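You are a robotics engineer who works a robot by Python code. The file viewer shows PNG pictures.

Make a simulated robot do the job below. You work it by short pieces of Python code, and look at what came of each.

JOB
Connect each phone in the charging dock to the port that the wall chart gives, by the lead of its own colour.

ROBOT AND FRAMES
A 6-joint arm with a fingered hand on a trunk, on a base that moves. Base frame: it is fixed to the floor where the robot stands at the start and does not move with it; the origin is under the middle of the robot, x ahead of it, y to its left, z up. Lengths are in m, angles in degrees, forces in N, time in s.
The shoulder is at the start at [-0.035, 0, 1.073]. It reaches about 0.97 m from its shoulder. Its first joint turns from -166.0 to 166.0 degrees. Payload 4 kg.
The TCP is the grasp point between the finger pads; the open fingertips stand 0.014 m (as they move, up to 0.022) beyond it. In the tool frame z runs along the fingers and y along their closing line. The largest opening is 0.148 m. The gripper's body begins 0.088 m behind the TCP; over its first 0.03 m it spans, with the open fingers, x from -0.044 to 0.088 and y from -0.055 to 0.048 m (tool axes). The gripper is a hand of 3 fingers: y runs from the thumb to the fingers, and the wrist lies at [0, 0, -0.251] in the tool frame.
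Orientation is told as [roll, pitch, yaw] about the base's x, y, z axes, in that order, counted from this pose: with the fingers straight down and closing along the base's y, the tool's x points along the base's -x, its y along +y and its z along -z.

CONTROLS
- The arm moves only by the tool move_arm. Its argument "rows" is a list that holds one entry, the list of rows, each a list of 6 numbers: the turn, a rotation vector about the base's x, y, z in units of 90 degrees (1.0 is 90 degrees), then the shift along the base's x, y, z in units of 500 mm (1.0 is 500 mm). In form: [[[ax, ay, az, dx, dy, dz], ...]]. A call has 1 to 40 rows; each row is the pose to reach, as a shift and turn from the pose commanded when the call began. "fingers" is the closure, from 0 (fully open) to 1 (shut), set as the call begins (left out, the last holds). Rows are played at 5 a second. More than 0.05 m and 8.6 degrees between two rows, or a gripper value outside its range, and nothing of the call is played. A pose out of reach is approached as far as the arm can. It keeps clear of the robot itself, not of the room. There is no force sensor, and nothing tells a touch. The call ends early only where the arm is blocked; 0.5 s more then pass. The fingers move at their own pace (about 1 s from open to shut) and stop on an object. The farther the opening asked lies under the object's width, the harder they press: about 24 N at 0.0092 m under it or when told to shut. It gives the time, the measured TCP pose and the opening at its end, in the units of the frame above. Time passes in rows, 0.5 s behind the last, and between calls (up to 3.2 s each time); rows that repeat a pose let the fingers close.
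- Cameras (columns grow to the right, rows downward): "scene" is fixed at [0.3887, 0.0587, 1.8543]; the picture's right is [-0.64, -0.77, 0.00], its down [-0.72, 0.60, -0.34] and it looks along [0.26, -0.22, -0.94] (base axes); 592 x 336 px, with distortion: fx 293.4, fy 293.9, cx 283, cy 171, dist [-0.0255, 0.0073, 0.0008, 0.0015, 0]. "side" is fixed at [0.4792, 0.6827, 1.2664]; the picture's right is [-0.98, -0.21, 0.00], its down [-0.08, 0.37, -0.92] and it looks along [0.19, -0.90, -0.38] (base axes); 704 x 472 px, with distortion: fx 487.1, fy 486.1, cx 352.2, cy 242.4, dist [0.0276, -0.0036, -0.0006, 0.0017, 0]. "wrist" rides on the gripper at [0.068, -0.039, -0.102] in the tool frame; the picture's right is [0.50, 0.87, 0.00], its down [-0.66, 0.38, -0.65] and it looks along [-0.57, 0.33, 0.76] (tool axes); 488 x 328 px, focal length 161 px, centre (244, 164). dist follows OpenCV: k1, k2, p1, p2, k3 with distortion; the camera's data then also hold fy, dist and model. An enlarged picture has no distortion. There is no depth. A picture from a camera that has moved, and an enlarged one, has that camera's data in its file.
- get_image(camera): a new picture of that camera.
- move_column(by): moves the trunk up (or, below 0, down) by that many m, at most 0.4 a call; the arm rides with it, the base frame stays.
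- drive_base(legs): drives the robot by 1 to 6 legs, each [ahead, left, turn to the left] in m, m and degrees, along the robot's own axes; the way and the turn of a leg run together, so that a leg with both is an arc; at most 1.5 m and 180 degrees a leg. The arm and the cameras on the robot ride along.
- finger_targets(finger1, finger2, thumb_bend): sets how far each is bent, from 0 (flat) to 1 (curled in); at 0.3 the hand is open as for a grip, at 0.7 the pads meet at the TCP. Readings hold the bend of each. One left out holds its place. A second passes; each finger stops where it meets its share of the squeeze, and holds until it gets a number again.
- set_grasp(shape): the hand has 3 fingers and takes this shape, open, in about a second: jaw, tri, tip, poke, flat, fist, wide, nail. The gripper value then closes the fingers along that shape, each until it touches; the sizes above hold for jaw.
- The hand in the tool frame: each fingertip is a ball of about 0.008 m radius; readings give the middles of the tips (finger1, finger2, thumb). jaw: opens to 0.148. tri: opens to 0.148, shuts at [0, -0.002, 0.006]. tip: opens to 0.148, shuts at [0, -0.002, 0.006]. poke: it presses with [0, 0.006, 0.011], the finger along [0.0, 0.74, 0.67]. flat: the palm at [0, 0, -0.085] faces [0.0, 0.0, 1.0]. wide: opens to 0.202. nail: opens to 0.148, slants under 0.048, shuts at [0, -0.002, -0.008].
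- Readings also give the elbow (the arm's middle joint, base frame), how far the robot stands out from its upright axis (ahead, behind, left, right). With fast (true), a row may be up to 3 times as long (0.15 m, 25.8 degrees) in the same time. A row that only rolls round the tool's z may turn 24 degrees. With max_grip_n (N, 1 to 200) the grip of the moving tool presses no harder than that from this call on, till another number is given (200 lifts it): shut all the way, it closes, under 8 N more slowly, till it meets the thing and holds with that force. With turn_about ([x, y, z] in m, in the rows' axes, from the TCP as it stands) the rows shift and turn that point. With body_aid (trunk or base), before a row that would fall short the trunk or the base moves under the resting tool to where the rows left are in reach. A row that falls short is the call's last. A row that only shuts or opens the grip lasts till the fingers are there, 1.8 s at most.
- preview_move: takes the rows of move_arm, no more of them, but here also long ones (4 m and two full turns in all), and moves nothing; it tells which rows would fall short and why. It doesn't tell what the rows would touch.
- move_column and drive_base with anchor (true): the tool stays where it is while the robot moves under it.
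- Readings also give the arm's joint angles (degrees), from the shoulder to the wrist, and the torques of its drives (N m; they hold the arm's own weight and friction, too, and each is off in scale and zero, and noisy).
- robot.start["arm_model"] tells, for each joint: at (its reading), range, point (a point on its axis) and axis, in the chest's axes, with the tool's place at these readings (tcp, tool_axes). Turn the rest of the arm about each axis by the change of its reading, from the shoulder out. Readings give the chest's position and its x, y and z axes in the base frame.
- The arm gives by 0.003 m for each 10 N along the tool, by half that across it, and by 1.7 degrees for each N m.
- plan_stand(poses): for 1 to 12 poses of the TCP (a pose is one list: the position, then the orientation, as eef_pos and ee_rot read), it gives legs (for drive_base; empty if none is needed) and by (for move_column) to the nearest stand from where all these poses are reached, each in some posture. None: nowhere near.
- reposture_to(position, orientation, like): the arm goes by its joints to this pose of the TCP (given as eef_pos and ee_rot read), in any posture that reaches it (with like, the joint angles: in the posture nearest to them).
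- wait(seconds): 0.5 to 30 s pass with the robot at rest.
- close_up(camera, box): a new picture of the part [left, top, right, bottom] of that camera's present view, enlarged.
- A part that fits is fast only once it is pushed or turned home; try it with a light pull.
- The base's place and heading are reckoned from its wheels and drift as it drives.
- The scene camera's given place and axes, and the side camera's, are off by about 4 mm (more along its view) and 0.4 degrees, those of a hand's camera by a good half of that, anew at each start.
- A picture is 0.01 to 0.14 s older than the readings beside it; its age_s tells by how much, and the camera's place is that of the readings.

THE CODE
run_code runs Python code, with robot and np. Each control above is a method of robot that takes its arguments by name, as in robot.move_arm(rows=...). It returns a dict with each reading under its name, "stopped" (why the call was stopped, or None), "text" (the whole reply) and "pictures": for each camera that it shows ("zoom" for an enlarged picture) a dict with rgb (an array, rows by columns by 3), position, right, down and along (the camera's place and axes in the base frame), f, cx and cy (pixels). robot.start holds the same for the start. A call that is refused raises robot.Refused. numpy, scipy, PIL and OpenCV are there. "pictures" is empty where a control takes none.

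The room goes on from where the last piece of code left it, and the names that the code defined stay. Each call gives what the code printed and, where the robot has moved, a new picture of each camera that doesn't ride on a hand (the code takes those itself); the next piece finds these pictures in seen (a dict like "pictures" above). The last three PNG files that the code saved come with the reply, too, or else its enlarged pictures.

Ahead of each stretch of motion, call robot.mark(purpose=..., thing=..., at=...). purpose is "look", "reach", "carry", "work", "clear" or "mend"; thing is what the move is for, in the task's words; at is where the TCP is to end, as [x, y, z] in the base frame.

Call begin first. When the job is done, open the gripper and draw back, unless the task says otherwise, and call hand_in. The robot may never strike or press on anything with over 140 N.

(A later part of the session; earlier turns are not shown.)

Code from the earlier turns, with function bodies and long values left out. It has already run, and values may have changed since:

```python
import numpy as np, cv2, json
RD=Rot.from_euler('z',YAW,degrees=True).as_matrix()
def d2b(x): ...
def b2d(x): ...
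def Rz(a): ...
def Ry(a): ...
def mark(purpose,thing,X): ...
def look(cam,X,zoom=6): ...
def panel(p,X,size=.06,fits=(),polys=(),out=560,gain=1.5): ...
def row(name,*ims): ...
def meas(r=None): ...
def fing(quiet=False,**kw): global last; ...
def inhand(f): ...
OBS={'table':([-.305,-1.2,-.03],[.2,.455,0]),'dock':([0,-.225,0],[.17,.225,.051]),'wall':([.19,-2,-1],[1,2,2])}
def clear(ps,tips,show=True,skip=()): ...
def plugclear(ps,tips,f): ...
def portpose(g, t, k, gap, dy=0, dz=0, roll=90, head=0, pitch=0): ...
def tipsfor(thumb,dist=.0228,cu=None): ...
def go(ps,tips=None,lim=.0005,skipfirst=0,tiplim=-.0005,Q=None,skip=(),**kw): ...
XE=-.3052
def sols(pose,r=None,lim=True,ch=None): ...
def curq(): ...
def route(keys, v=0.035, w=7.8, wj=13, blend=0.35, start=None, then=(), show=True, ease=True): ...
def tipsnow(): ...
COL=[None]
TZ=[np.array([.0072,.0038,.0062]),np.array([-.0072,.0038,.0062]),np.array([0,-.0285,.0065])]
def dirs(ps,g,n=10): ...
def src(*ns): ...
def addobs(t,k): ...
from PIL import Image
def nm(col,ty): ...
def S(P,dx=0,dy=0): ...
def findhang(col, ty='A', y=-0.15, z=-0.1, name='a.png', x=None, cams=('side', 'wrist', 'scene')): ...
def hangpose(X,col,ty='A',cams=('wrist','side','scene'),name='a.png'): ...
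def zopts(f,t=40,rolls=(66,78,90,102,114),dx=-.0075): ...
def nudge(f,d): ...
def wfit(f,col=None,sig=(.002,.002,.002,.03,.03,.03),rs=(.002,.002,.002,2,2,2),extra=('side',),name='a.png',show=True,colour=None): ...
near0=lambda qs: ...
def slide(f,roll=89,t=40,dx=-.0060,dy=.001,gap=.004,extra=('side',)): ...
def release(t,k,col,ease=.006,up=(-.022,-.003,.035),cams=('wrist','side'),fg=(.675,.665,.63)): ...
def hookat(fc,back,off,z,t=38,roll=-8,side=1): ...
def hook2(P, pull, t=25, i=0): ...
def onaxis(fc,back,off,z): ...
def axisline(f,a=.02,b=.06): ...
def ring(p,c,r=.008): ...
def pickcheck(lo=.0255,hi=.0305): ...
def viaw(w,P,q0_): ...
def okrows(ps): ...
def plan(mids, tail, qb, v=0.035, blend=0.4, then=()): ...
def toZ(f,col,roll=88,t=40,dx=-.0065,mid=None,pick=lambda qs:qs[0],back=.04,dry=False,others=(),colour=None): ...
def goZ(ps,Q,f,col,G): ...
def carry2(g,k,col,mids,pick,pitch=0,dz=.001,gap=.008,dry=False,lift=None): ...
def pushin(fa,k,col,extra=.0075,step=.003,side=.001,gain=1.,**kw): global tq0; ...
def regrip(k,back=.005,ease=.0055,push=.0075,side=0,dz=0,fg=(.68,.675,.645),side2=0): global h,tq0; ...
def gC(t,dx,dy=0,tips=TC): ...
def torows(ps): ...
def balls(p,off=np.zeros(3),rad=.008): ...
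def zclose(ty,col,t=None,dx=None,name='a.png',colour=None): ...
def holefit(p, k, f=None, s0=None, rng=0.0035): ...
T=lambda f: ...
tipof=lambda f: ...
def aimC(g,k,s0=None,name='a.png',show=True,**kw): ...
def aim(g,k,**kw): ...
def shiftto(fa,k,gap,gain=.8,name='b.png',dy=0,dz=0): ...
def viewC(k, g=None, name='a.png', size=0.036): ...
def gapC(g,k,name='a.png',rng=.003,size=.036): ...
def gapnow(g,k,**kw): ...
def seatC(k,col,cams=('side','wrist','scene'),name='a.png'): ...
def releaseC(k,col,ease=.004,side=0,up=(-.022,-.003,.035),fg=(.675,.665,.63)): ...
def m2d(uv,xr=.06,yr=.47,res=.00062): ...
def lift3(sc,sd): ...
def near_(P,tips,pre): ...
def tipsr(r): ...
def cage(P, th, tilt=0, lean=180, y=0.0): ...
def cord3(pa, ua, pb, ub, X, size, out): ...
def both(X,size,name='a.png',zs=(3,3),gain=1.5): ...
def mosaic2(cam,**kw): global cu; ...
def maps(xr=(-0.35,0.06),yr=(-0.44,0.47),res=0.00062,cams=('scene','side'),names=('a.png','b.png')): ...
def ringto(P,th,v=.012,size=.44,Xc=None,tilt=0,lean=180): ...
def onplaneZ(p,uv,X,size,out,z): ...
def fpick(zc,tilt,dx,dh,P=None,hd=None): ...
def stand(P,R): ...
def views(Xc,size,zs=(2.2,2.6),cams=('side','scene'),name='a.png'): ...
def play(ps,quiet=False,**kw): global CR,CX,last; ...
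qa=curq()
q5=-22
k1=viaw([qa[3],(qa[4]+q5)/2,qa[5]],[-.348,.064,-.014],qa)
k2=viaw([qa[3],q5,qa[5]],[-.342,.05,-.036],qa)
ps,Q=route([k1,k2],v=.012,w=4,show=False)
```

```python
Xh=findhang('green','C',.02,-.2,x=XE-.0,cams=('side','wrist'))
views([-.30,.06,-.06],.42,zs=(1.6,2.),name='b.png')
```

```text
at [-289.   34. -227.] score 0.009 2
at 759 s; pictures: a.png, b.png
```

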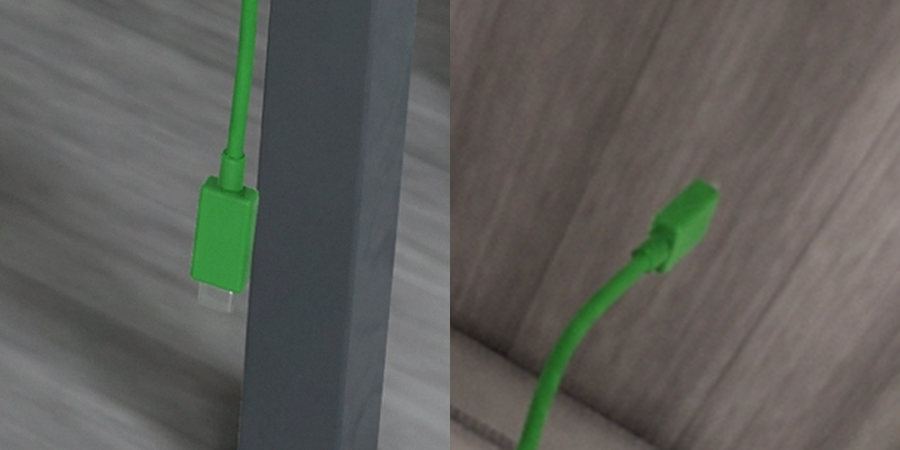

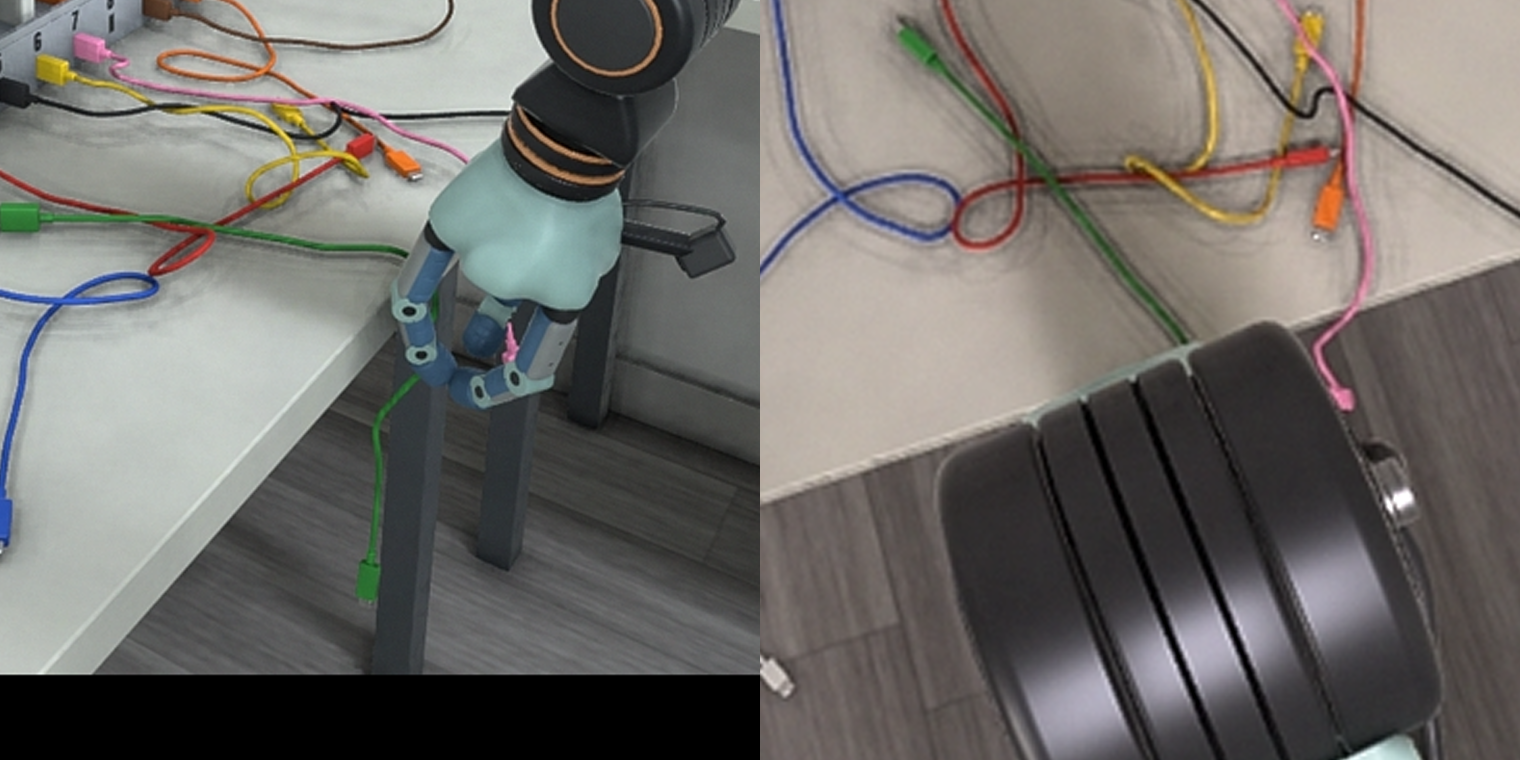

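```python
f=hangpose(Xh,'green','C',cams=('wrist','side'));zopts(f,34,dx=-.0067)
print(b2d(f['X']),(RD.T@f['R']).round(2))
```

```text
pos mm [-289.3   35.2 -228.4] head,pitch,roll [102.2 -75.6   4.8] sd [1.2  0.76 0.34 1.53 0.6  0.35] inl 0.72/117
[[-0.7, 0.2, -0.1]] axes [[-0.05, 0.24, -0.97], [-0.99, -0.13, 0.02]]
0 66 (86.3, 'palm', 'table') [[14, 90, 110, 12, -74, -66]] wrist [-0.48  0.07 -0.05]
0 78 (94.2, 'palm', 'table') [[22, 92, 109, -5, -80, -73]] wrist [-0.49  0.03 -0.06]
0 90 (100.8, 'palm', 'table') [[30, 94, 107, 158, 81, 99], [30, 94, 107, -22, -81, -81]] wrist [-0.49 -0.02 -0.07]
0 102 (105.6, 'palm', 'table') [[38, 95, 103, 140, 78, 93], [38, 95, 103, -40, -78, -87]] wrist [-0.49 -0.06 -0.09]
0 114 (108.4, 'palm', 'table') [[44, 96, 96, 124, 74, 92], [44, 96, 96, -56, -74, -88]] wrist [-0.47 -0.1  -0.1 ]
1 66 (28.3, 'wrist', 'table') [] wrist [-0.08 -0.07 -0.11]
1 78 (18.4, 'wrist', 'table') [] wrist [-0.07 -0.03 -0.1 ]
1 90 (7.7, 'wrist', 'table') [] wrist [-0.07  0.01 -0.09]
[-0.2893  0.0352 -0.2284] [[-0.05 -0.99 -0.12]
 [ 0.24 -0.13  0.96]
 [-0.97  0.02  0.25]]
at 759 s; pictures: a.png
```

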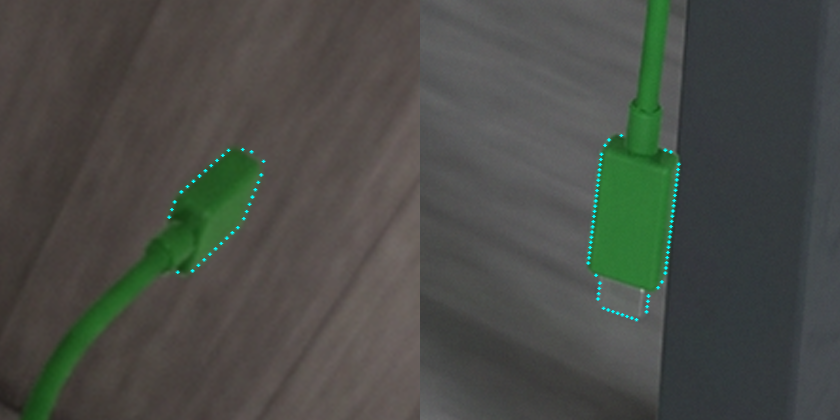

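```python
fg=f
Xp=findhang('pink','C',-.049,-.10,x=-.335,cams=('side','wrist','scene'));fp=hangpose(Xp,'pink','C',name='b.png')
COL[0]='green'
for mid in ([(.5,(-.375,.06,-.12))],[(.4,(-.375,.07,-.09))]):
    try: toZ(fg,'green',90,34,-.0067,mid=mid,pick=near0,dry=True,others=(fp,))
    except Exception as e: print(e)
```

```text
at [-337.  -45.  -89.] score 0.0111 3
 pos mm [-340.3  -47.1  -99.5] head,pitch,roll [-148.   -75.7   68.1] sd [0.72 0.24 0.83 3.48 1.11 0.38] inl 0.62/112
[[0.4, 0.2, -0.1], [1.0, -0.2, 0.1]] axes [[-0.21, -0.13, -0.97], [-0.56, -0.79, 0.23]]
rows 9 variant 0 7.8 from [  8. -22. -93.] to [-25. -85. -85.] twist (42, 45) q3 135.0
plug (np.float64(0.0181), 'nail2', 8) (np.float64(0.0972), 'nail3', 2) at grasp (100.8, 'palm', 'table') [((np.float64(0.0344), 'f3L0', 5), (np.float64(0.0414), 'wrist', 0))]
table:11.4 f2L1@0 | table:11.9 f2L2@0
not played
rows 9 variant 0 7.8 from [  8. -22. -93.] to [-25. -85. -85.] twist (42, 46) q3 136.0
plug (np.float64(0.0181), 'nail2', 8) (np.float64(0.1061), 'nail3', 2) at grasp (100.8, 'palm', 'table') [((np.float64(0.0326), 'f3L0', 5), (np.float64(0.0414), 'wrist', 0))]
table:12.2 f2L1@0 | table:12.7 f2L2@0
not played
at 759 s; pictures: scene, side, a.png, b.png
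```

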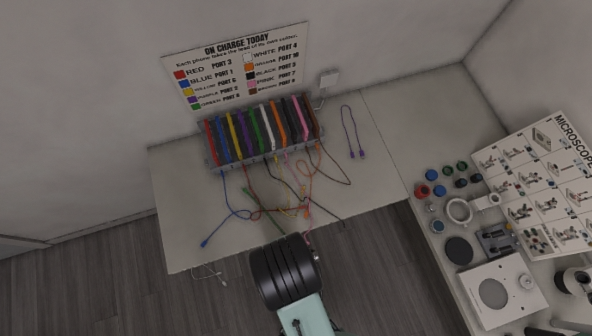

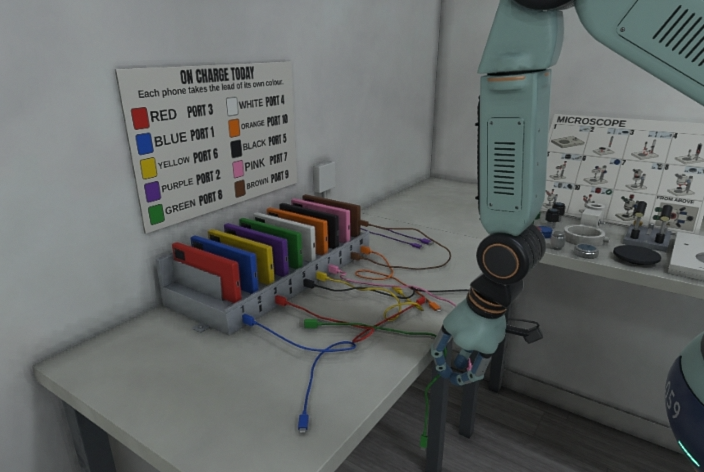

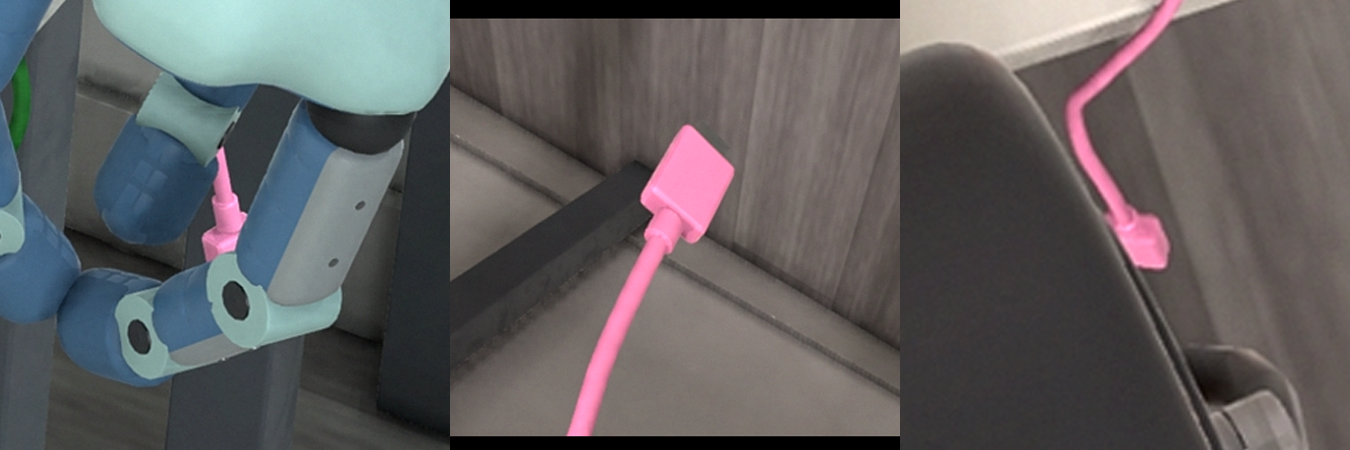

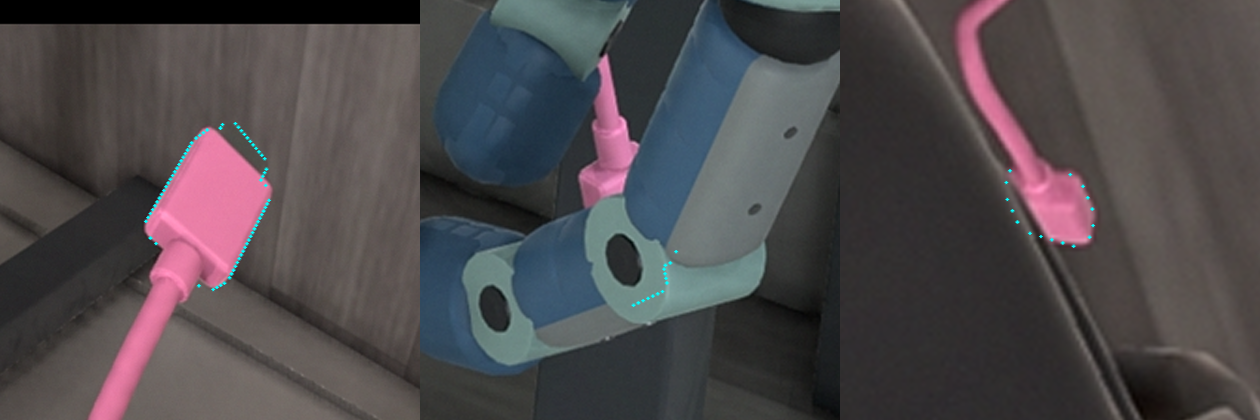

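```python
COL[0]='green'
f=toZ(fg,'green',90,34,-.0067,mid=[(.4,(-.375,.06,-.10))],pick=near0,colour=True)
```

```text
rows 9 variant 0 7.8 from [  8. -22. -93.] to [-25. -85. -85.] twist (42, 45) q3 136.0
plug (np.float64(0.0181), 'nail2', 8) (np.float64(0.1011), 'nail3', 2) at grasp (100.8, 'palm', 'table') []
table:12.1 f2L1@0 | table:12.6 f2L2@0
t 762.2  D [-327.2   34.6 -192.9] read-cmd [-0.4  2.4 -0.2] bend [0.7, 0.7, 0.59] tips [[6.1, 3.1, 6.4], [-7.0, 4.2, 6.4], [-0.4, -28.5, 5.7]] F [ 14.4   4.  -12.8]
 pos mm [-290.    35.6 -227.5] head,pitch,roll [100.6 -75.4   3.4] sd [0.53 1.61 0.26 0.66 0.31 1.78] inl 0.87/84
  moved [-0.8  0.6  0.7]
balls f1,f2,th in plug [[-23.3, 35.7, 15.2], [-34.1, 28.3, 16.3], [-29.4, 32.8, -16.4]] wrist dir [-0.56  0.83  0.01]
at 762 s; pictures: scene, side, a.png
```

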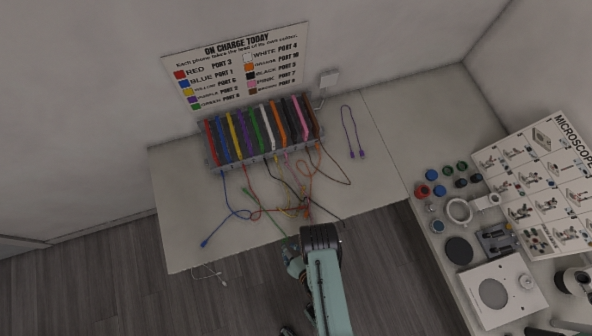

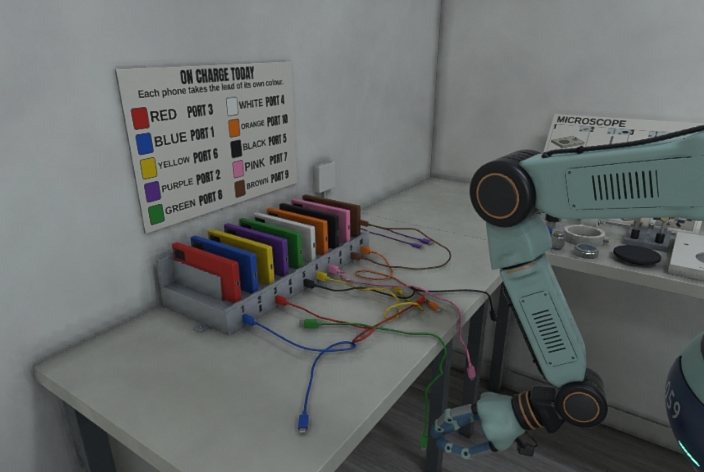

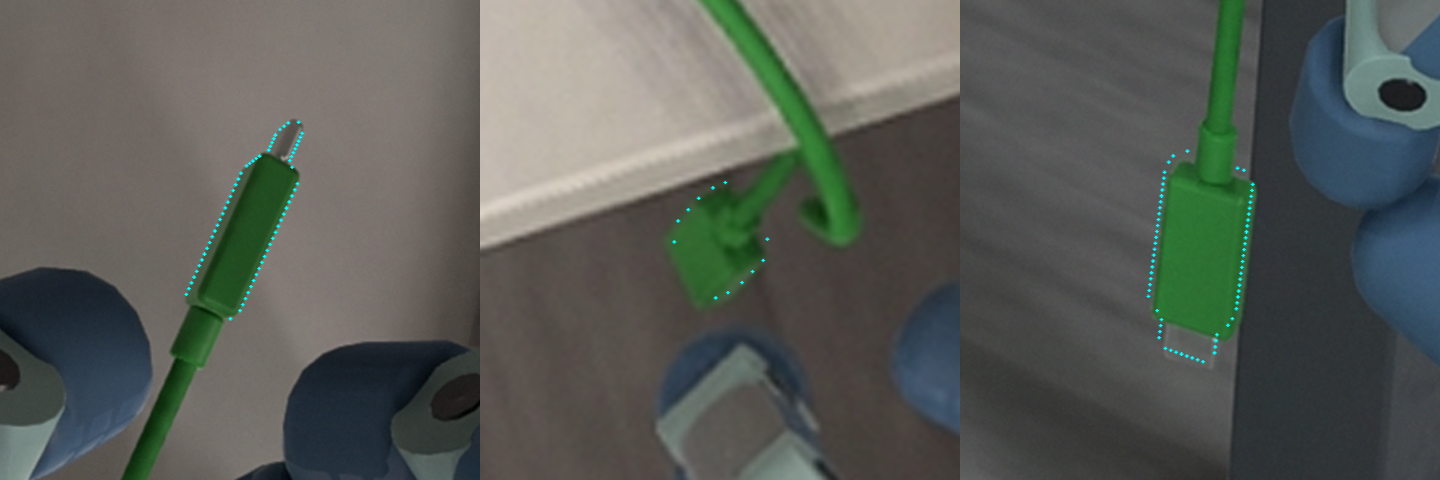

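```python
f=slide(f,90,34,-.0067,dy=0,extra=('side','scene'))
```

```text
(np.float64(0.0033), 'f1L2', 4)

 pos mm [-293.1   36.3 -227.9] head,pitch,roll [101.1 -75.4   2.2] sd [0.3  1.3  0.25 0.63 0.26 1.19] inl 0.83/89
  moved [0.8 3.  0.9]
balls f1,f2,th in plug [[-2.3, -0.1, 13.6], [-13.2, -7.5, 14.5], [-8.2, -2.0, -18.0]] wrist dir [-0.56  0.83  0.03]
at 763 s; pictures: scene, side, a.png
```

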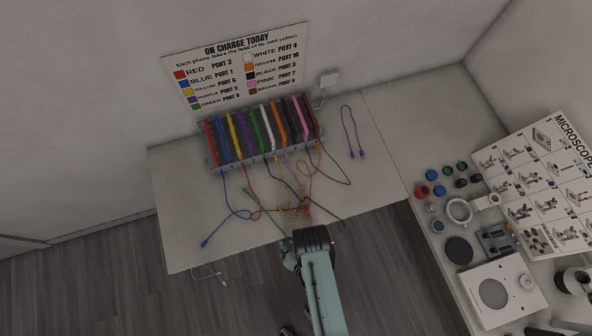

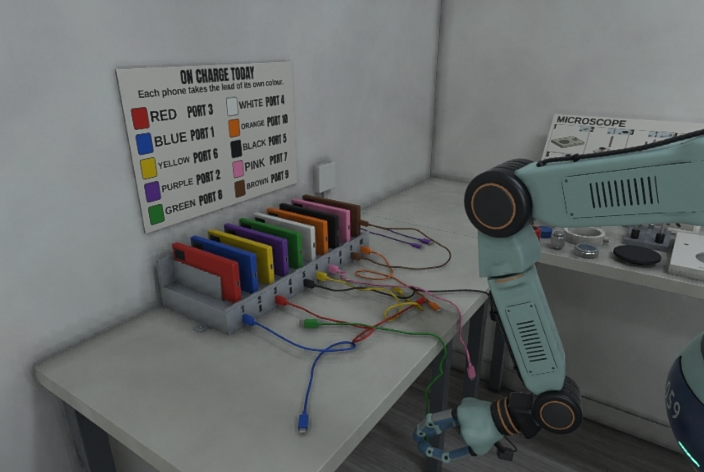

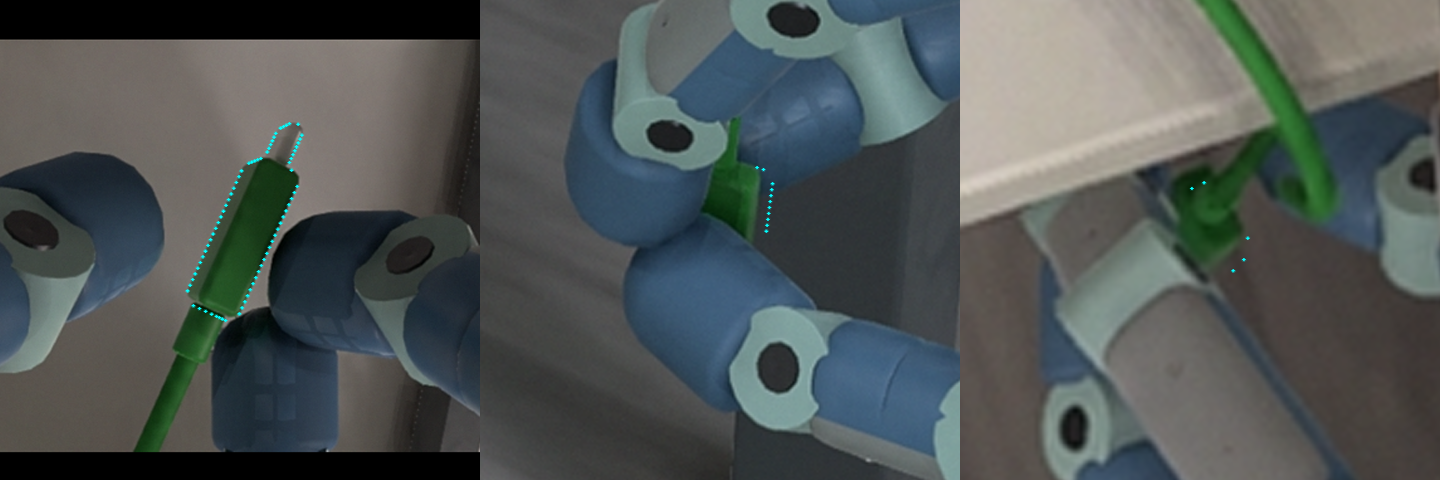

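```python
nudge(f,[.001,.0033,0]);f=wfit(f,extra=('side',));Image.open('a.png').save('b.png')
```

```text
pos mm [-291.7   36.6 -228.3] head,pitch,roll [101.4 -75.4   3.3] sd [0.19 0.9  0.18 0.52 0.27 1.24] inl 0.84/89
  moved [ 0.4 -1.4  0. ]
balls f1,f2,th in plug [[-1.6, 4.7, 13.5], [-12.5, -2.6, 14.5], [-7.6, 2.4, -18.1]] wrist dir [-0.56  0.83  0.02]
at 764 s; pictures: scene, side, a.png, b.png
```

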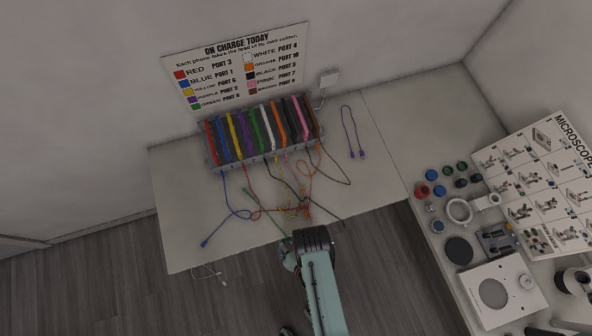

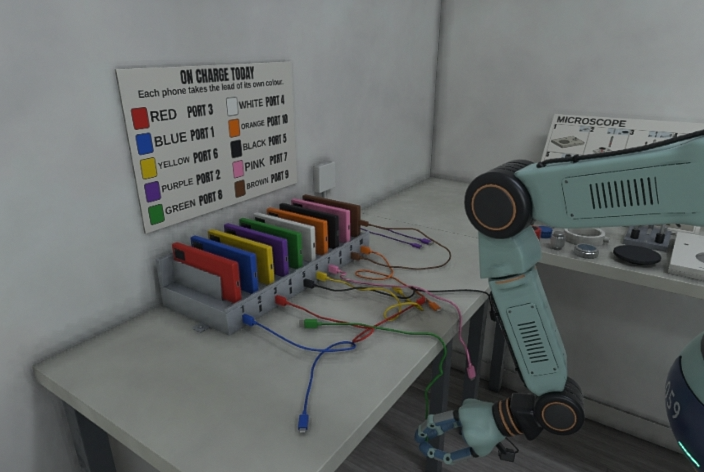

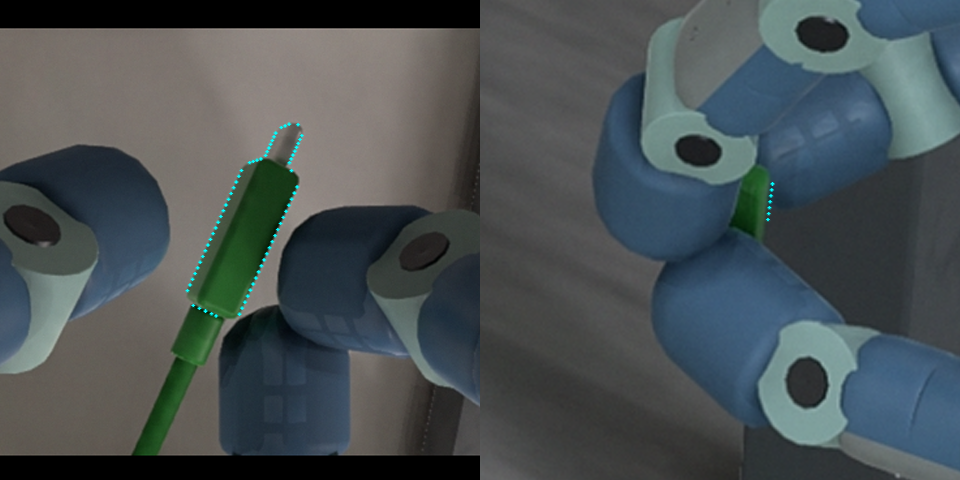

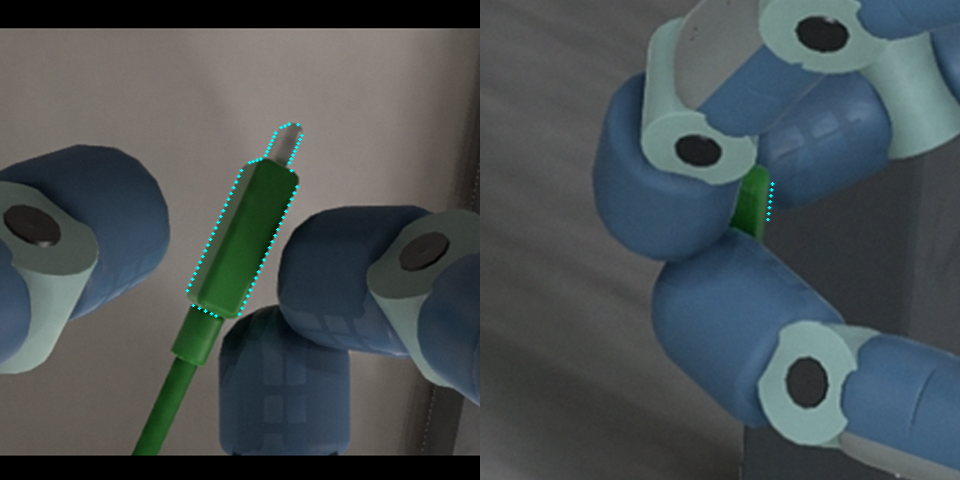

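```python
h=zclose('C','green',colour=True)
```

```text
t 765.2  D [-299.3   43.2 -215.6] read-cmd [-0.7  0.6  0.8] bend [0.68, 0.68, 0.7] tips [[8.2, 7.9, 6.9], [-6.8, 8.0, 7.2], [-0.6, -8.9, 7.4]] F [ 12.8   3.5 -12.1]
inl 0.84/45
balls f1,f2,th in plug [[-1.3, 5.9, 9.0], [-13.8, -2.4, 8.2], [-7.4, 1.1, -8.3]] wrist dir [-0.53  0.85 -0.02]
at 765 s; pictures: scene, side, a.png
```

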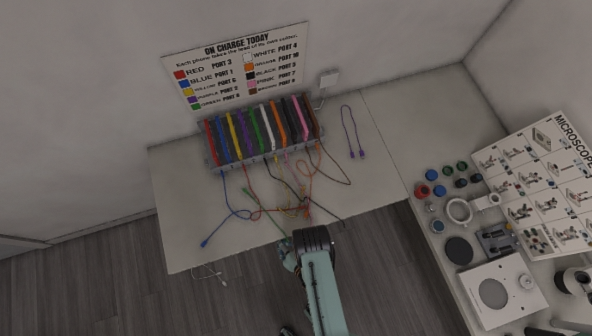

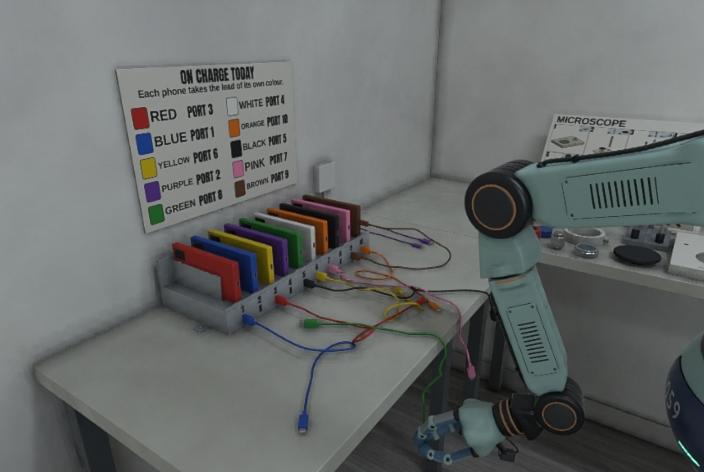

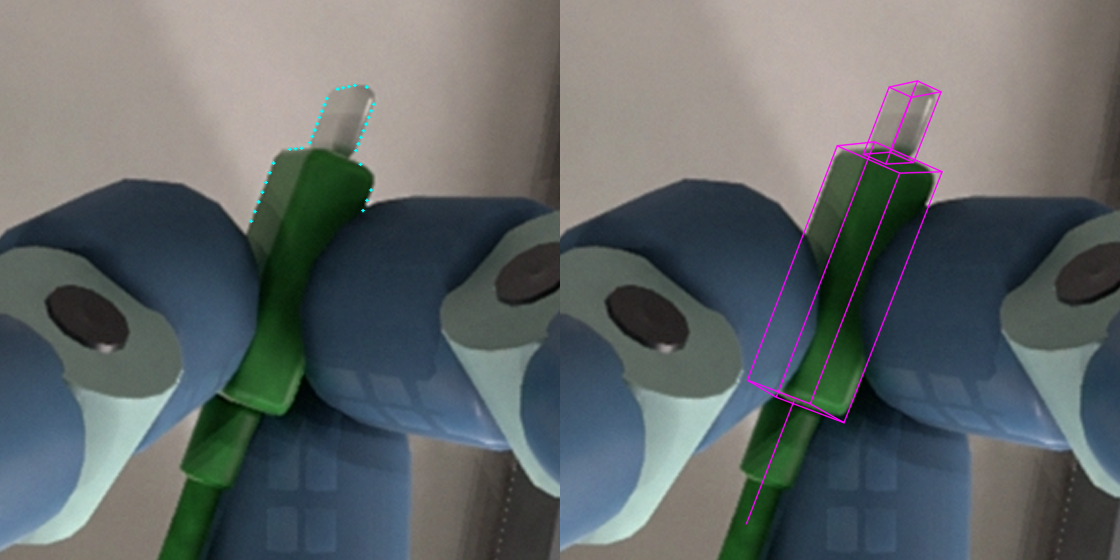

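```python
g=inhand(h);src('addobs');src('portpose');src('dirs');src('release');print(OBS.keys())
P=portpose(g,'C',6,0.)
print(np.array(tipsnow()))
O0=dict(OBS)
for k in (5,7): addobs('C',k)
for gap in (.008,0,-.0064):
    P=portpose(g,'C',6,gap);print(gap,end=' ');clear([P],tipsnow())
OBS.clear();OBS.update(O0)
```

```text
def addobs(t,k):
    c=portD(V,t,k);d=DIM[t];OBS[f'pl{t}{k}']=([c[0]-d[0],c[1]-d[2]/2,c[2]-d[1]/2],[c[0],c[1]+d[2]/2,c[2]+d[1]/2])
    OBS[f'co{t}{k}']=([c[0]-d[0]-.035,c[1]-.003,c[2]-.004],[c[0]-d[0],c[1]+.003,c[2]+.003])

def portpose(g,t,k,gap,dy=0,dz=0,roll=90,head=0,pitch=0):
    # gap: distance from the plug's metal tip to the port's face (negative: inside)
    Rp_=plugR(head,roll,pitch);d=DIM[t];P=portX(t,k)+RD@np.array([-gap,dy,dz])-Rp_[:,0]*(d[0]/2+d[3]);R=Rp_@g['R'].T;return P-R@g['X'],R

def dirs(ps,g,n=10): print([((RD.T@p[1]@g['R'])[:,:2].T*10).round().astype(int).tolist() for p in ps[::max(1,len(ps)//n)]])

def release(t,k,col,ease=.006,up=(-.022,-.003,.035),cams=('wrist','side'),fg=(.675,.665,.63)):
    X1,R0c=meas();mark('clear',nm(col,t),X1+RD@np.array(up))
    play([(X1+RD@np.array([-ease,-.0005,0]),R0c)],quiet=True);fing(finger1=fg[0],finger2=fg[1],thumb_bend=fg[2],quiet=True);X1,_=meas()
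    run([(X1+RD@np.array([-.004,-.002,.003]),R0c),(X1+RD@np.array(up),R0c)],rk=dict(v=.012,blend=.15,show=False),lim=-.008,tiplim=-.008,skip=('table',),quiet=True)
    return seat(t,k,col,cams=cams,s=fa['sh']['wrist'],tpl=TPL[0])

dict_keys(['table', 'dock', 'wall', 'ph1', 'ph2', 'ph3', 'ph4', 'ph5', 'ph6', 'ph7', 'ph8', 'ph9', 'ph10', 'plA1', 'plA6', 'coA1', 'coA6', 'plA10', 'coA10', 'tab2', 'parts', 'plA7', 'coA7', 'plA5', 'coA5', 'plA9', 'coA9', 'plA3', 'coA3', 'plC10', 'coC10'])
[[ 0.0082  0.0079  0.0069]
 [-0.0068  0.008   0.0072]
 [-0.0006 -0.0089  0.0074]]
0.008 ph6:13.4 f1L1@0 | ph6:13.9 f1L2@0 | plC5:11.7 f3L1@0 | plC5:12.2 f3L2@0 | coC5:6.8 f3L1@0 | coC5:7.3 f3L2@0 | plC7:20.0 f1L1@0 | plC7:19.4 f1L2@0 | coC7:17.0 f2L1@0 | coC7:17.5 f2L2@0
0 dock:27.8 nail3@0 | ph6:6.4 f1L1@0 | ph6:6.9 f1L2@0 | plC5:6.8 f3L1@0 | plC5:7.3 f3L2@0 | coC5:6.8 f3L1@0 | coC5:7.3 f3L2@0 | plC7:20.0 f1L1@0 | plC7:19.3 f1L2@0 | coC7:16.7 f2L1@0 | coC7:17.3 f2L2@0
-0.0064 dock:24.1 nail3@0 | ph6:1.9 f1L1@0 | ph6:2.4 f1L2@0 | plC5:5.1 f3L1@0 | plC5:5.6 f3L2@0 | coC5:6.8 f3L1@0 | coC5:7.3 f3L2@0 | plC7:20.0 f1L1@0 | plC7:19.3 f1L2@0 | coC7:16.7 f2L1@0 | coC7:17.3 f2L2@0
at 765 s; pictures: none, as the robot has not moved
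```

```python
Pin=portpose(g,'C',5,.008,dz=.001)
def aloft(P,pitch=25,head=0): return d2b(P),RD@Rz(head)@Ry(-pitch)@RD.T@Pin[1]
Ptop=aloft([-.19,.10,.49]);print(S(Pin),S(Ptop),S(aloft([-.38,.05,.5])),S(aloft([-.35,.04,.3],10)),curq().round())
qb=near0(sols(Ptop))
ps,Q=plan([(.03,(-.36,.055,-.19)),(.25,(-.375,.06,-.02)),(.65,(-.33,.07,.2))],[Ptop],qb,v=.04)
dirs(ps,g,10);clear(ps,tipsnow());print(plugclear(ps,tipsnow(),fp))
```

```text
[[24, 47, 88, 14, 8, 80]] [[13, -11, 118, -38, 13, 137], [13, -11, 118, 142, -13, -43]] [[22, -44, 139, 0, 21, 96]] [] [ 31.  94. 107. -23. -82. -81.]
Traceback (most recent call last):
  File "code513", line 5, in <module>
    ps,Q=plan([(.03,(-.36,.055,-.19)),(.25,(-.375,.06,-.02)),(.65,(-.33,.07,.2))],[Ptop],qb,v=.04)
         ~~~~^^^^^^^^^^^^^^^^^^^^^^^^^^^^^^^^^^^^^^^^^^^^^^^^^^^^^^^^^^^^^^^^^^^^^^^^^^^^^^^^^^^^^
  File "code396", line 18, in plan
    raise RuntimeError(f'no path {err}')
RuntimeError: no path key 1 out of reach [[31.0, 53.0, 146.0, 154.0, 58.0, 153.0], [31.0, 53.0, 146.0, -26.0, -58.0, -27.0]]
at 765 s; pictures: none, as the robot has not moved
```

```python
qa=curq()
def K(w,P): return viaw(w,P,qa)
for wt in ([0,30,90],[-10,25,100]):
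  ks=[K([-22,-76,-72],[-.35,.055,-.19]),K([-15,-48,-35],[-.365,.06,-.05]),K([-5,-12,15],[-.335,.07,.11]),K([0,15,65],[-.26,.09,.32]),K(wt,[-.19,.10,.49])]
  try:
    ps,Q=route(ks,v=.04,w=7.8);print(okrows(ps),Q.min(0).round(),Q.max(0).round());dirs(ps,g,10);clear(ps,tipsnow());print(plugclear(ps,tipsnow(),fp))
  except Exception as e: print(e)
```

```text
rows 28 keys [[-23, -82, -81], [-22, -76, -72], [-15, -48, -35], [-5, -12, 15], [0, 15, 65], [0, 30, 90]] later []
True [ 16.  -7. 107. -22. -81. -80.] [ 31.  93. 144.  -0.  30.  90.]
[[[-1, 2, -10], [-10, -1, 1]], [[-3, 3, -9], [-10, -1, 3]], [[-4, 4, -8], [-9, 0, 4]], [[-4, 6, -7], [-8, 2, 6]], [[-3, 7, -7], [-7, 3, 6]], [[-2, 8, -6], [-6, 4, 7]], [[0, 8, -5], [-5, 5, 7]], [[2, 9, -5], [-3, 5, 8]], [[4, 8, -4], [-2, 5, 8]], [[6, 7, -2], [-2, 4, 9]], [[8, 6, -1], [-1, 3, 9]], [[9, 5, 0], [-1, 2, 10]], [[9, 3, 1], [-2, 1, 10]], [[10, 2, 2], [-2, 0, 10]]]
table:23.2 f2L1@9 | table:23.7 f2L2@9
(np.float64(0.0461), 'wrist', 0)
rows 28 keys [[-23, -82, -81], [-22, -76, -72], [-15, -48, -35], [-5, -12, 15], [0, 15, 65], [-10, 25, 100]] later []
True [ 15.  -8. 109. -22. -81. -80.] [ 31.  93. 144.  -1.  25. 100.]
[[[-1, 2, -10], [-10, -1, 1]], [[-3, 3, -9], [-10, -1, 3]], [[-4, 4, -8], [-9, 0, 4]], [[-4, 6, -7], [-8, 2, 6]], [[-3, 7, -7], [-7, 3, 6]], [[-2, 8, -6], [-6, 4, 7]], [[0, 8, -5], [-5, 5, 7]], [[2, 9, -5], [-3, 5, 8]], [[4, 8, -4], [-2, 5, 8]], [[6, 7, -2], [-2, 4, 9]], [[8, 6, -1], [-1, 3, 9]], [[9, 5, 0], [-1, 2, 10]], [[9, 3, 2], [-2, 1, 10]], [[10, 2, 3], [-3, 1, 10]]]
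table:23.2 f2L1@9 | table:23.7 f2L2@9
(np.float64(0.0461), 'wrist', 0)
at 765 s; pictures: scene, side
```

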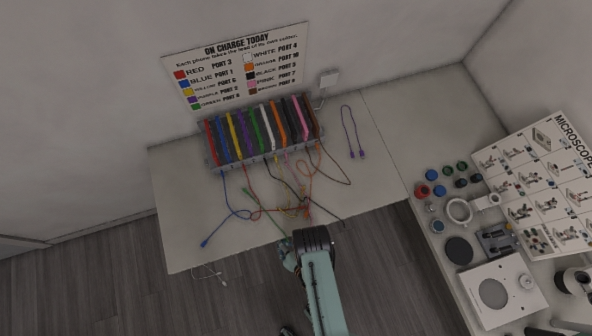

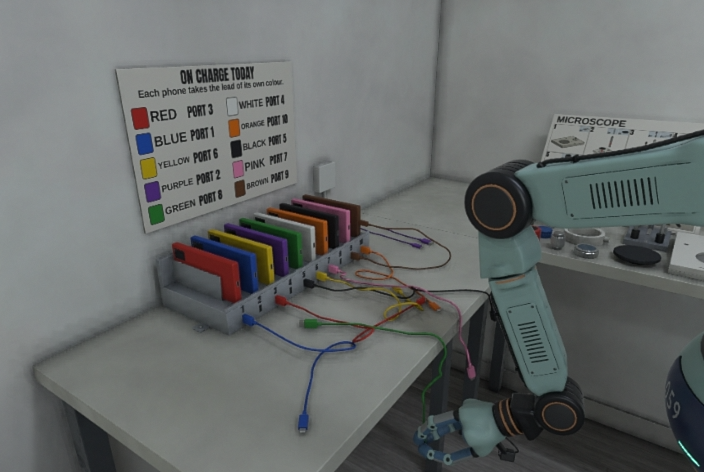

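```python
ks=[K([-22,-76,-72],[-.35,.06,-.19]),K([-15,-48,-35],[-.36,.085,-.05]),K([-5,-12,15],[-.33,.095,.11]),K([0,15,65],[-.26,.10,.32]),K([0,30,90],[-.18,.105,.49])]
ps,Q=route(ks,v=.04,w=7.8);assert okrows(ps)
mark('carry',nm('green','C'),Pin[0]);go(ps,Q=Q)
views([-.20,.08,.2],.75,zs=(1.0,1.2))
```

```text
rows 28 keys [[-23, -82, -81], [-22, -76, -72], [-15, -48, -35], [-5, -12, 15], [0, 15, 65], [0, 30, 90]] later []
table:18.9 f2L1@8 | table:19.4 f2L2@8
t 771.2  D [-180.  105.  490.] read-cmd [ 0.4 -1.  -0. ] bend [0.68, 0.69, 0.7] tips [[10.2, 7.3, 6.6], [-6.3, 8.6, 7.4], [-0.2, -9.5, 7.4]] F [-10.4  -1.2   5.2]
at 772 s; pictures: scene, side, a.png
```

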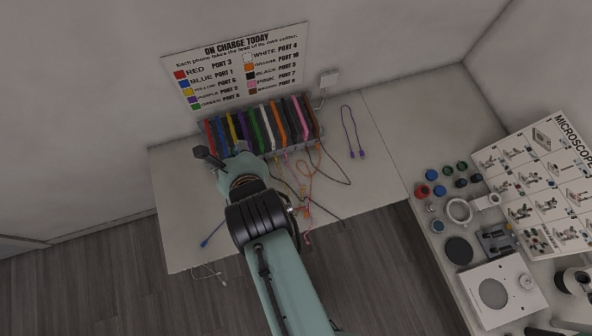

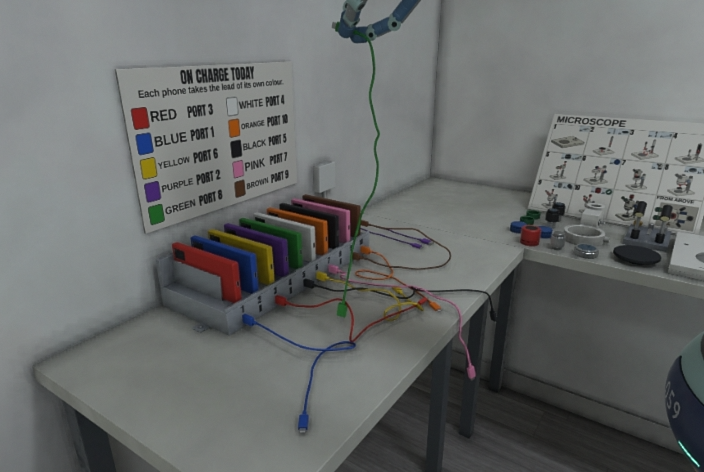

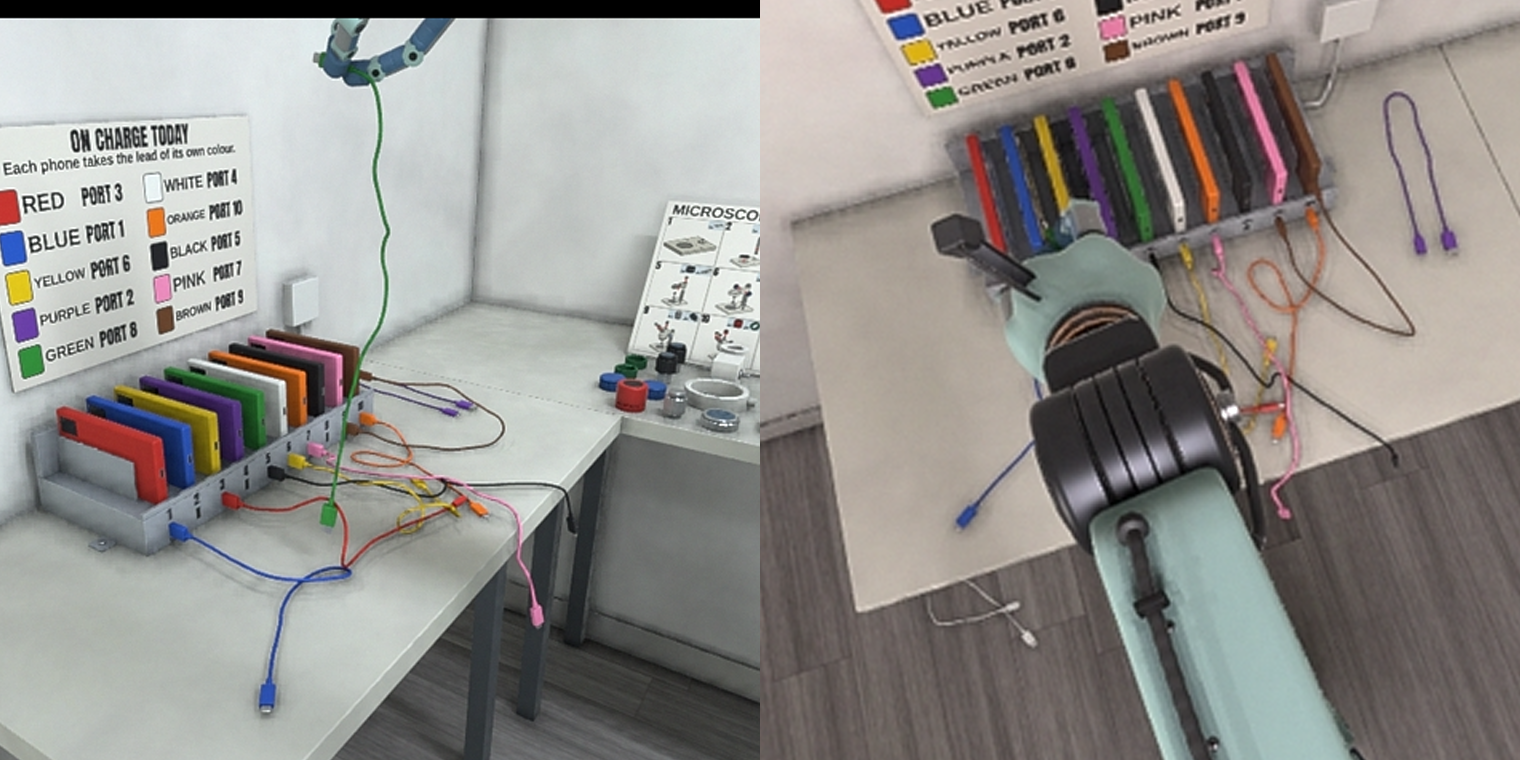

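```python
Xc=d2b([-.15,.11,.03])
row('a.png',panel(look('side',Xc,4),Xc,.25,out=760,gain=1.5),panel(look('wrist',Xc,3),Xc,.3,out=760,gain=1.5))
```

```text
at 772 s; pictures: a.png
```

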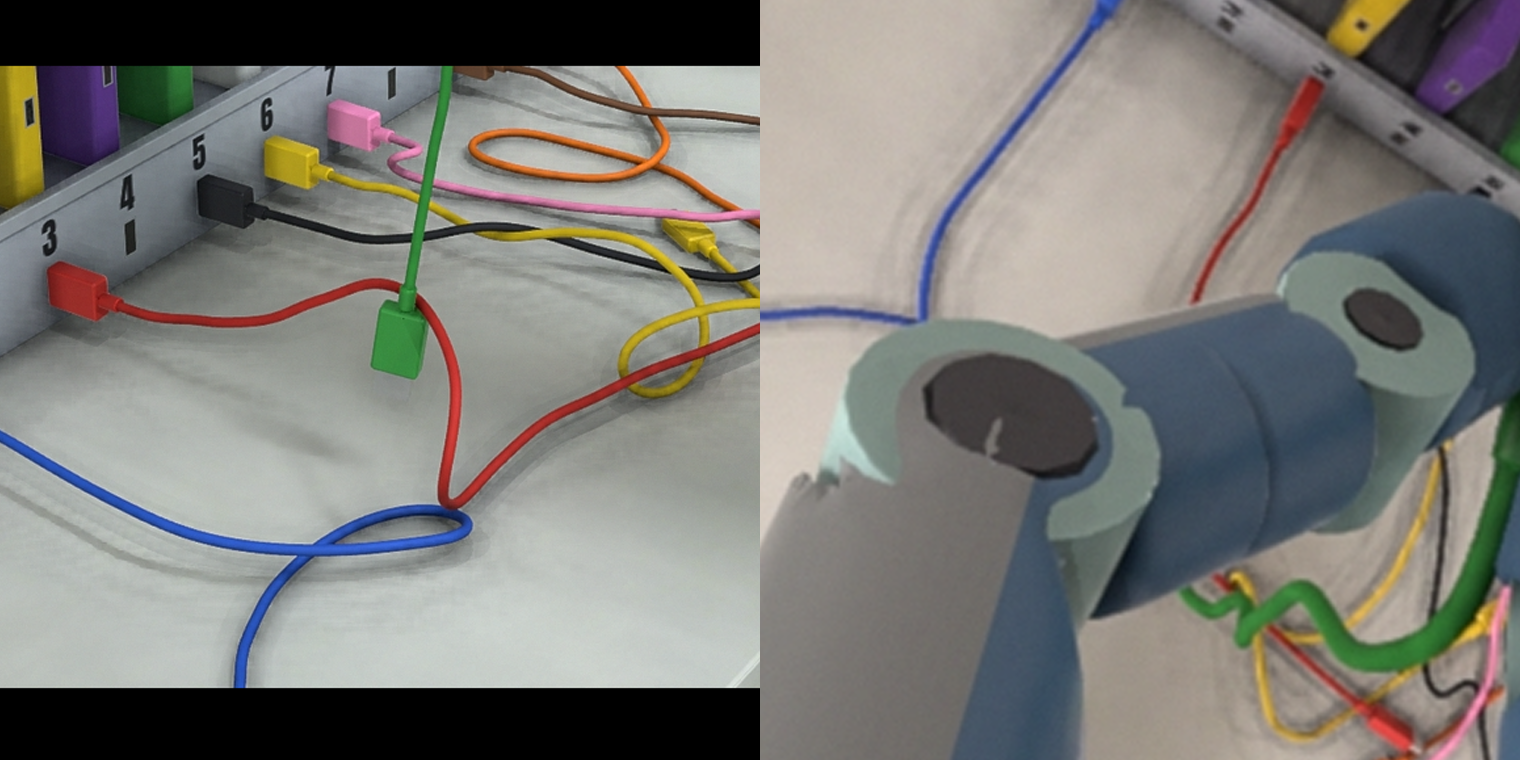

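```python
qa=curq()
ks=[K([0,32,90],[-.25,.125,.52]),K([0,25,90],[-.365,.115,.515])]
ps,Q=route(ks,v=.03,w=7.8);assert okrows(ps);print(Q[-1].round())
go(ps,Q=Q)
views([-.25,.08,.2],.75,zs=(1.0,1.2))
```

```text
rows 9 keys [[0, 30, 90], [0, 32, 90], [0, 25, 90]] later []
[ 12. -39. 133.   0.  25.  90.]

t 773.8  D [-365.  115.  515.] read-cmd [ 0.7  0.5 -1. ] bend [0.68, 0.69, 0.7] tips [[10.2, 7.3, 6.6], [-6.3, 8.6, 7.4], [-0.2, -9.5, 7.4]] F [-28.5  -5.8  14.3]
at 774 s; pictures: scene, side, a.png
```

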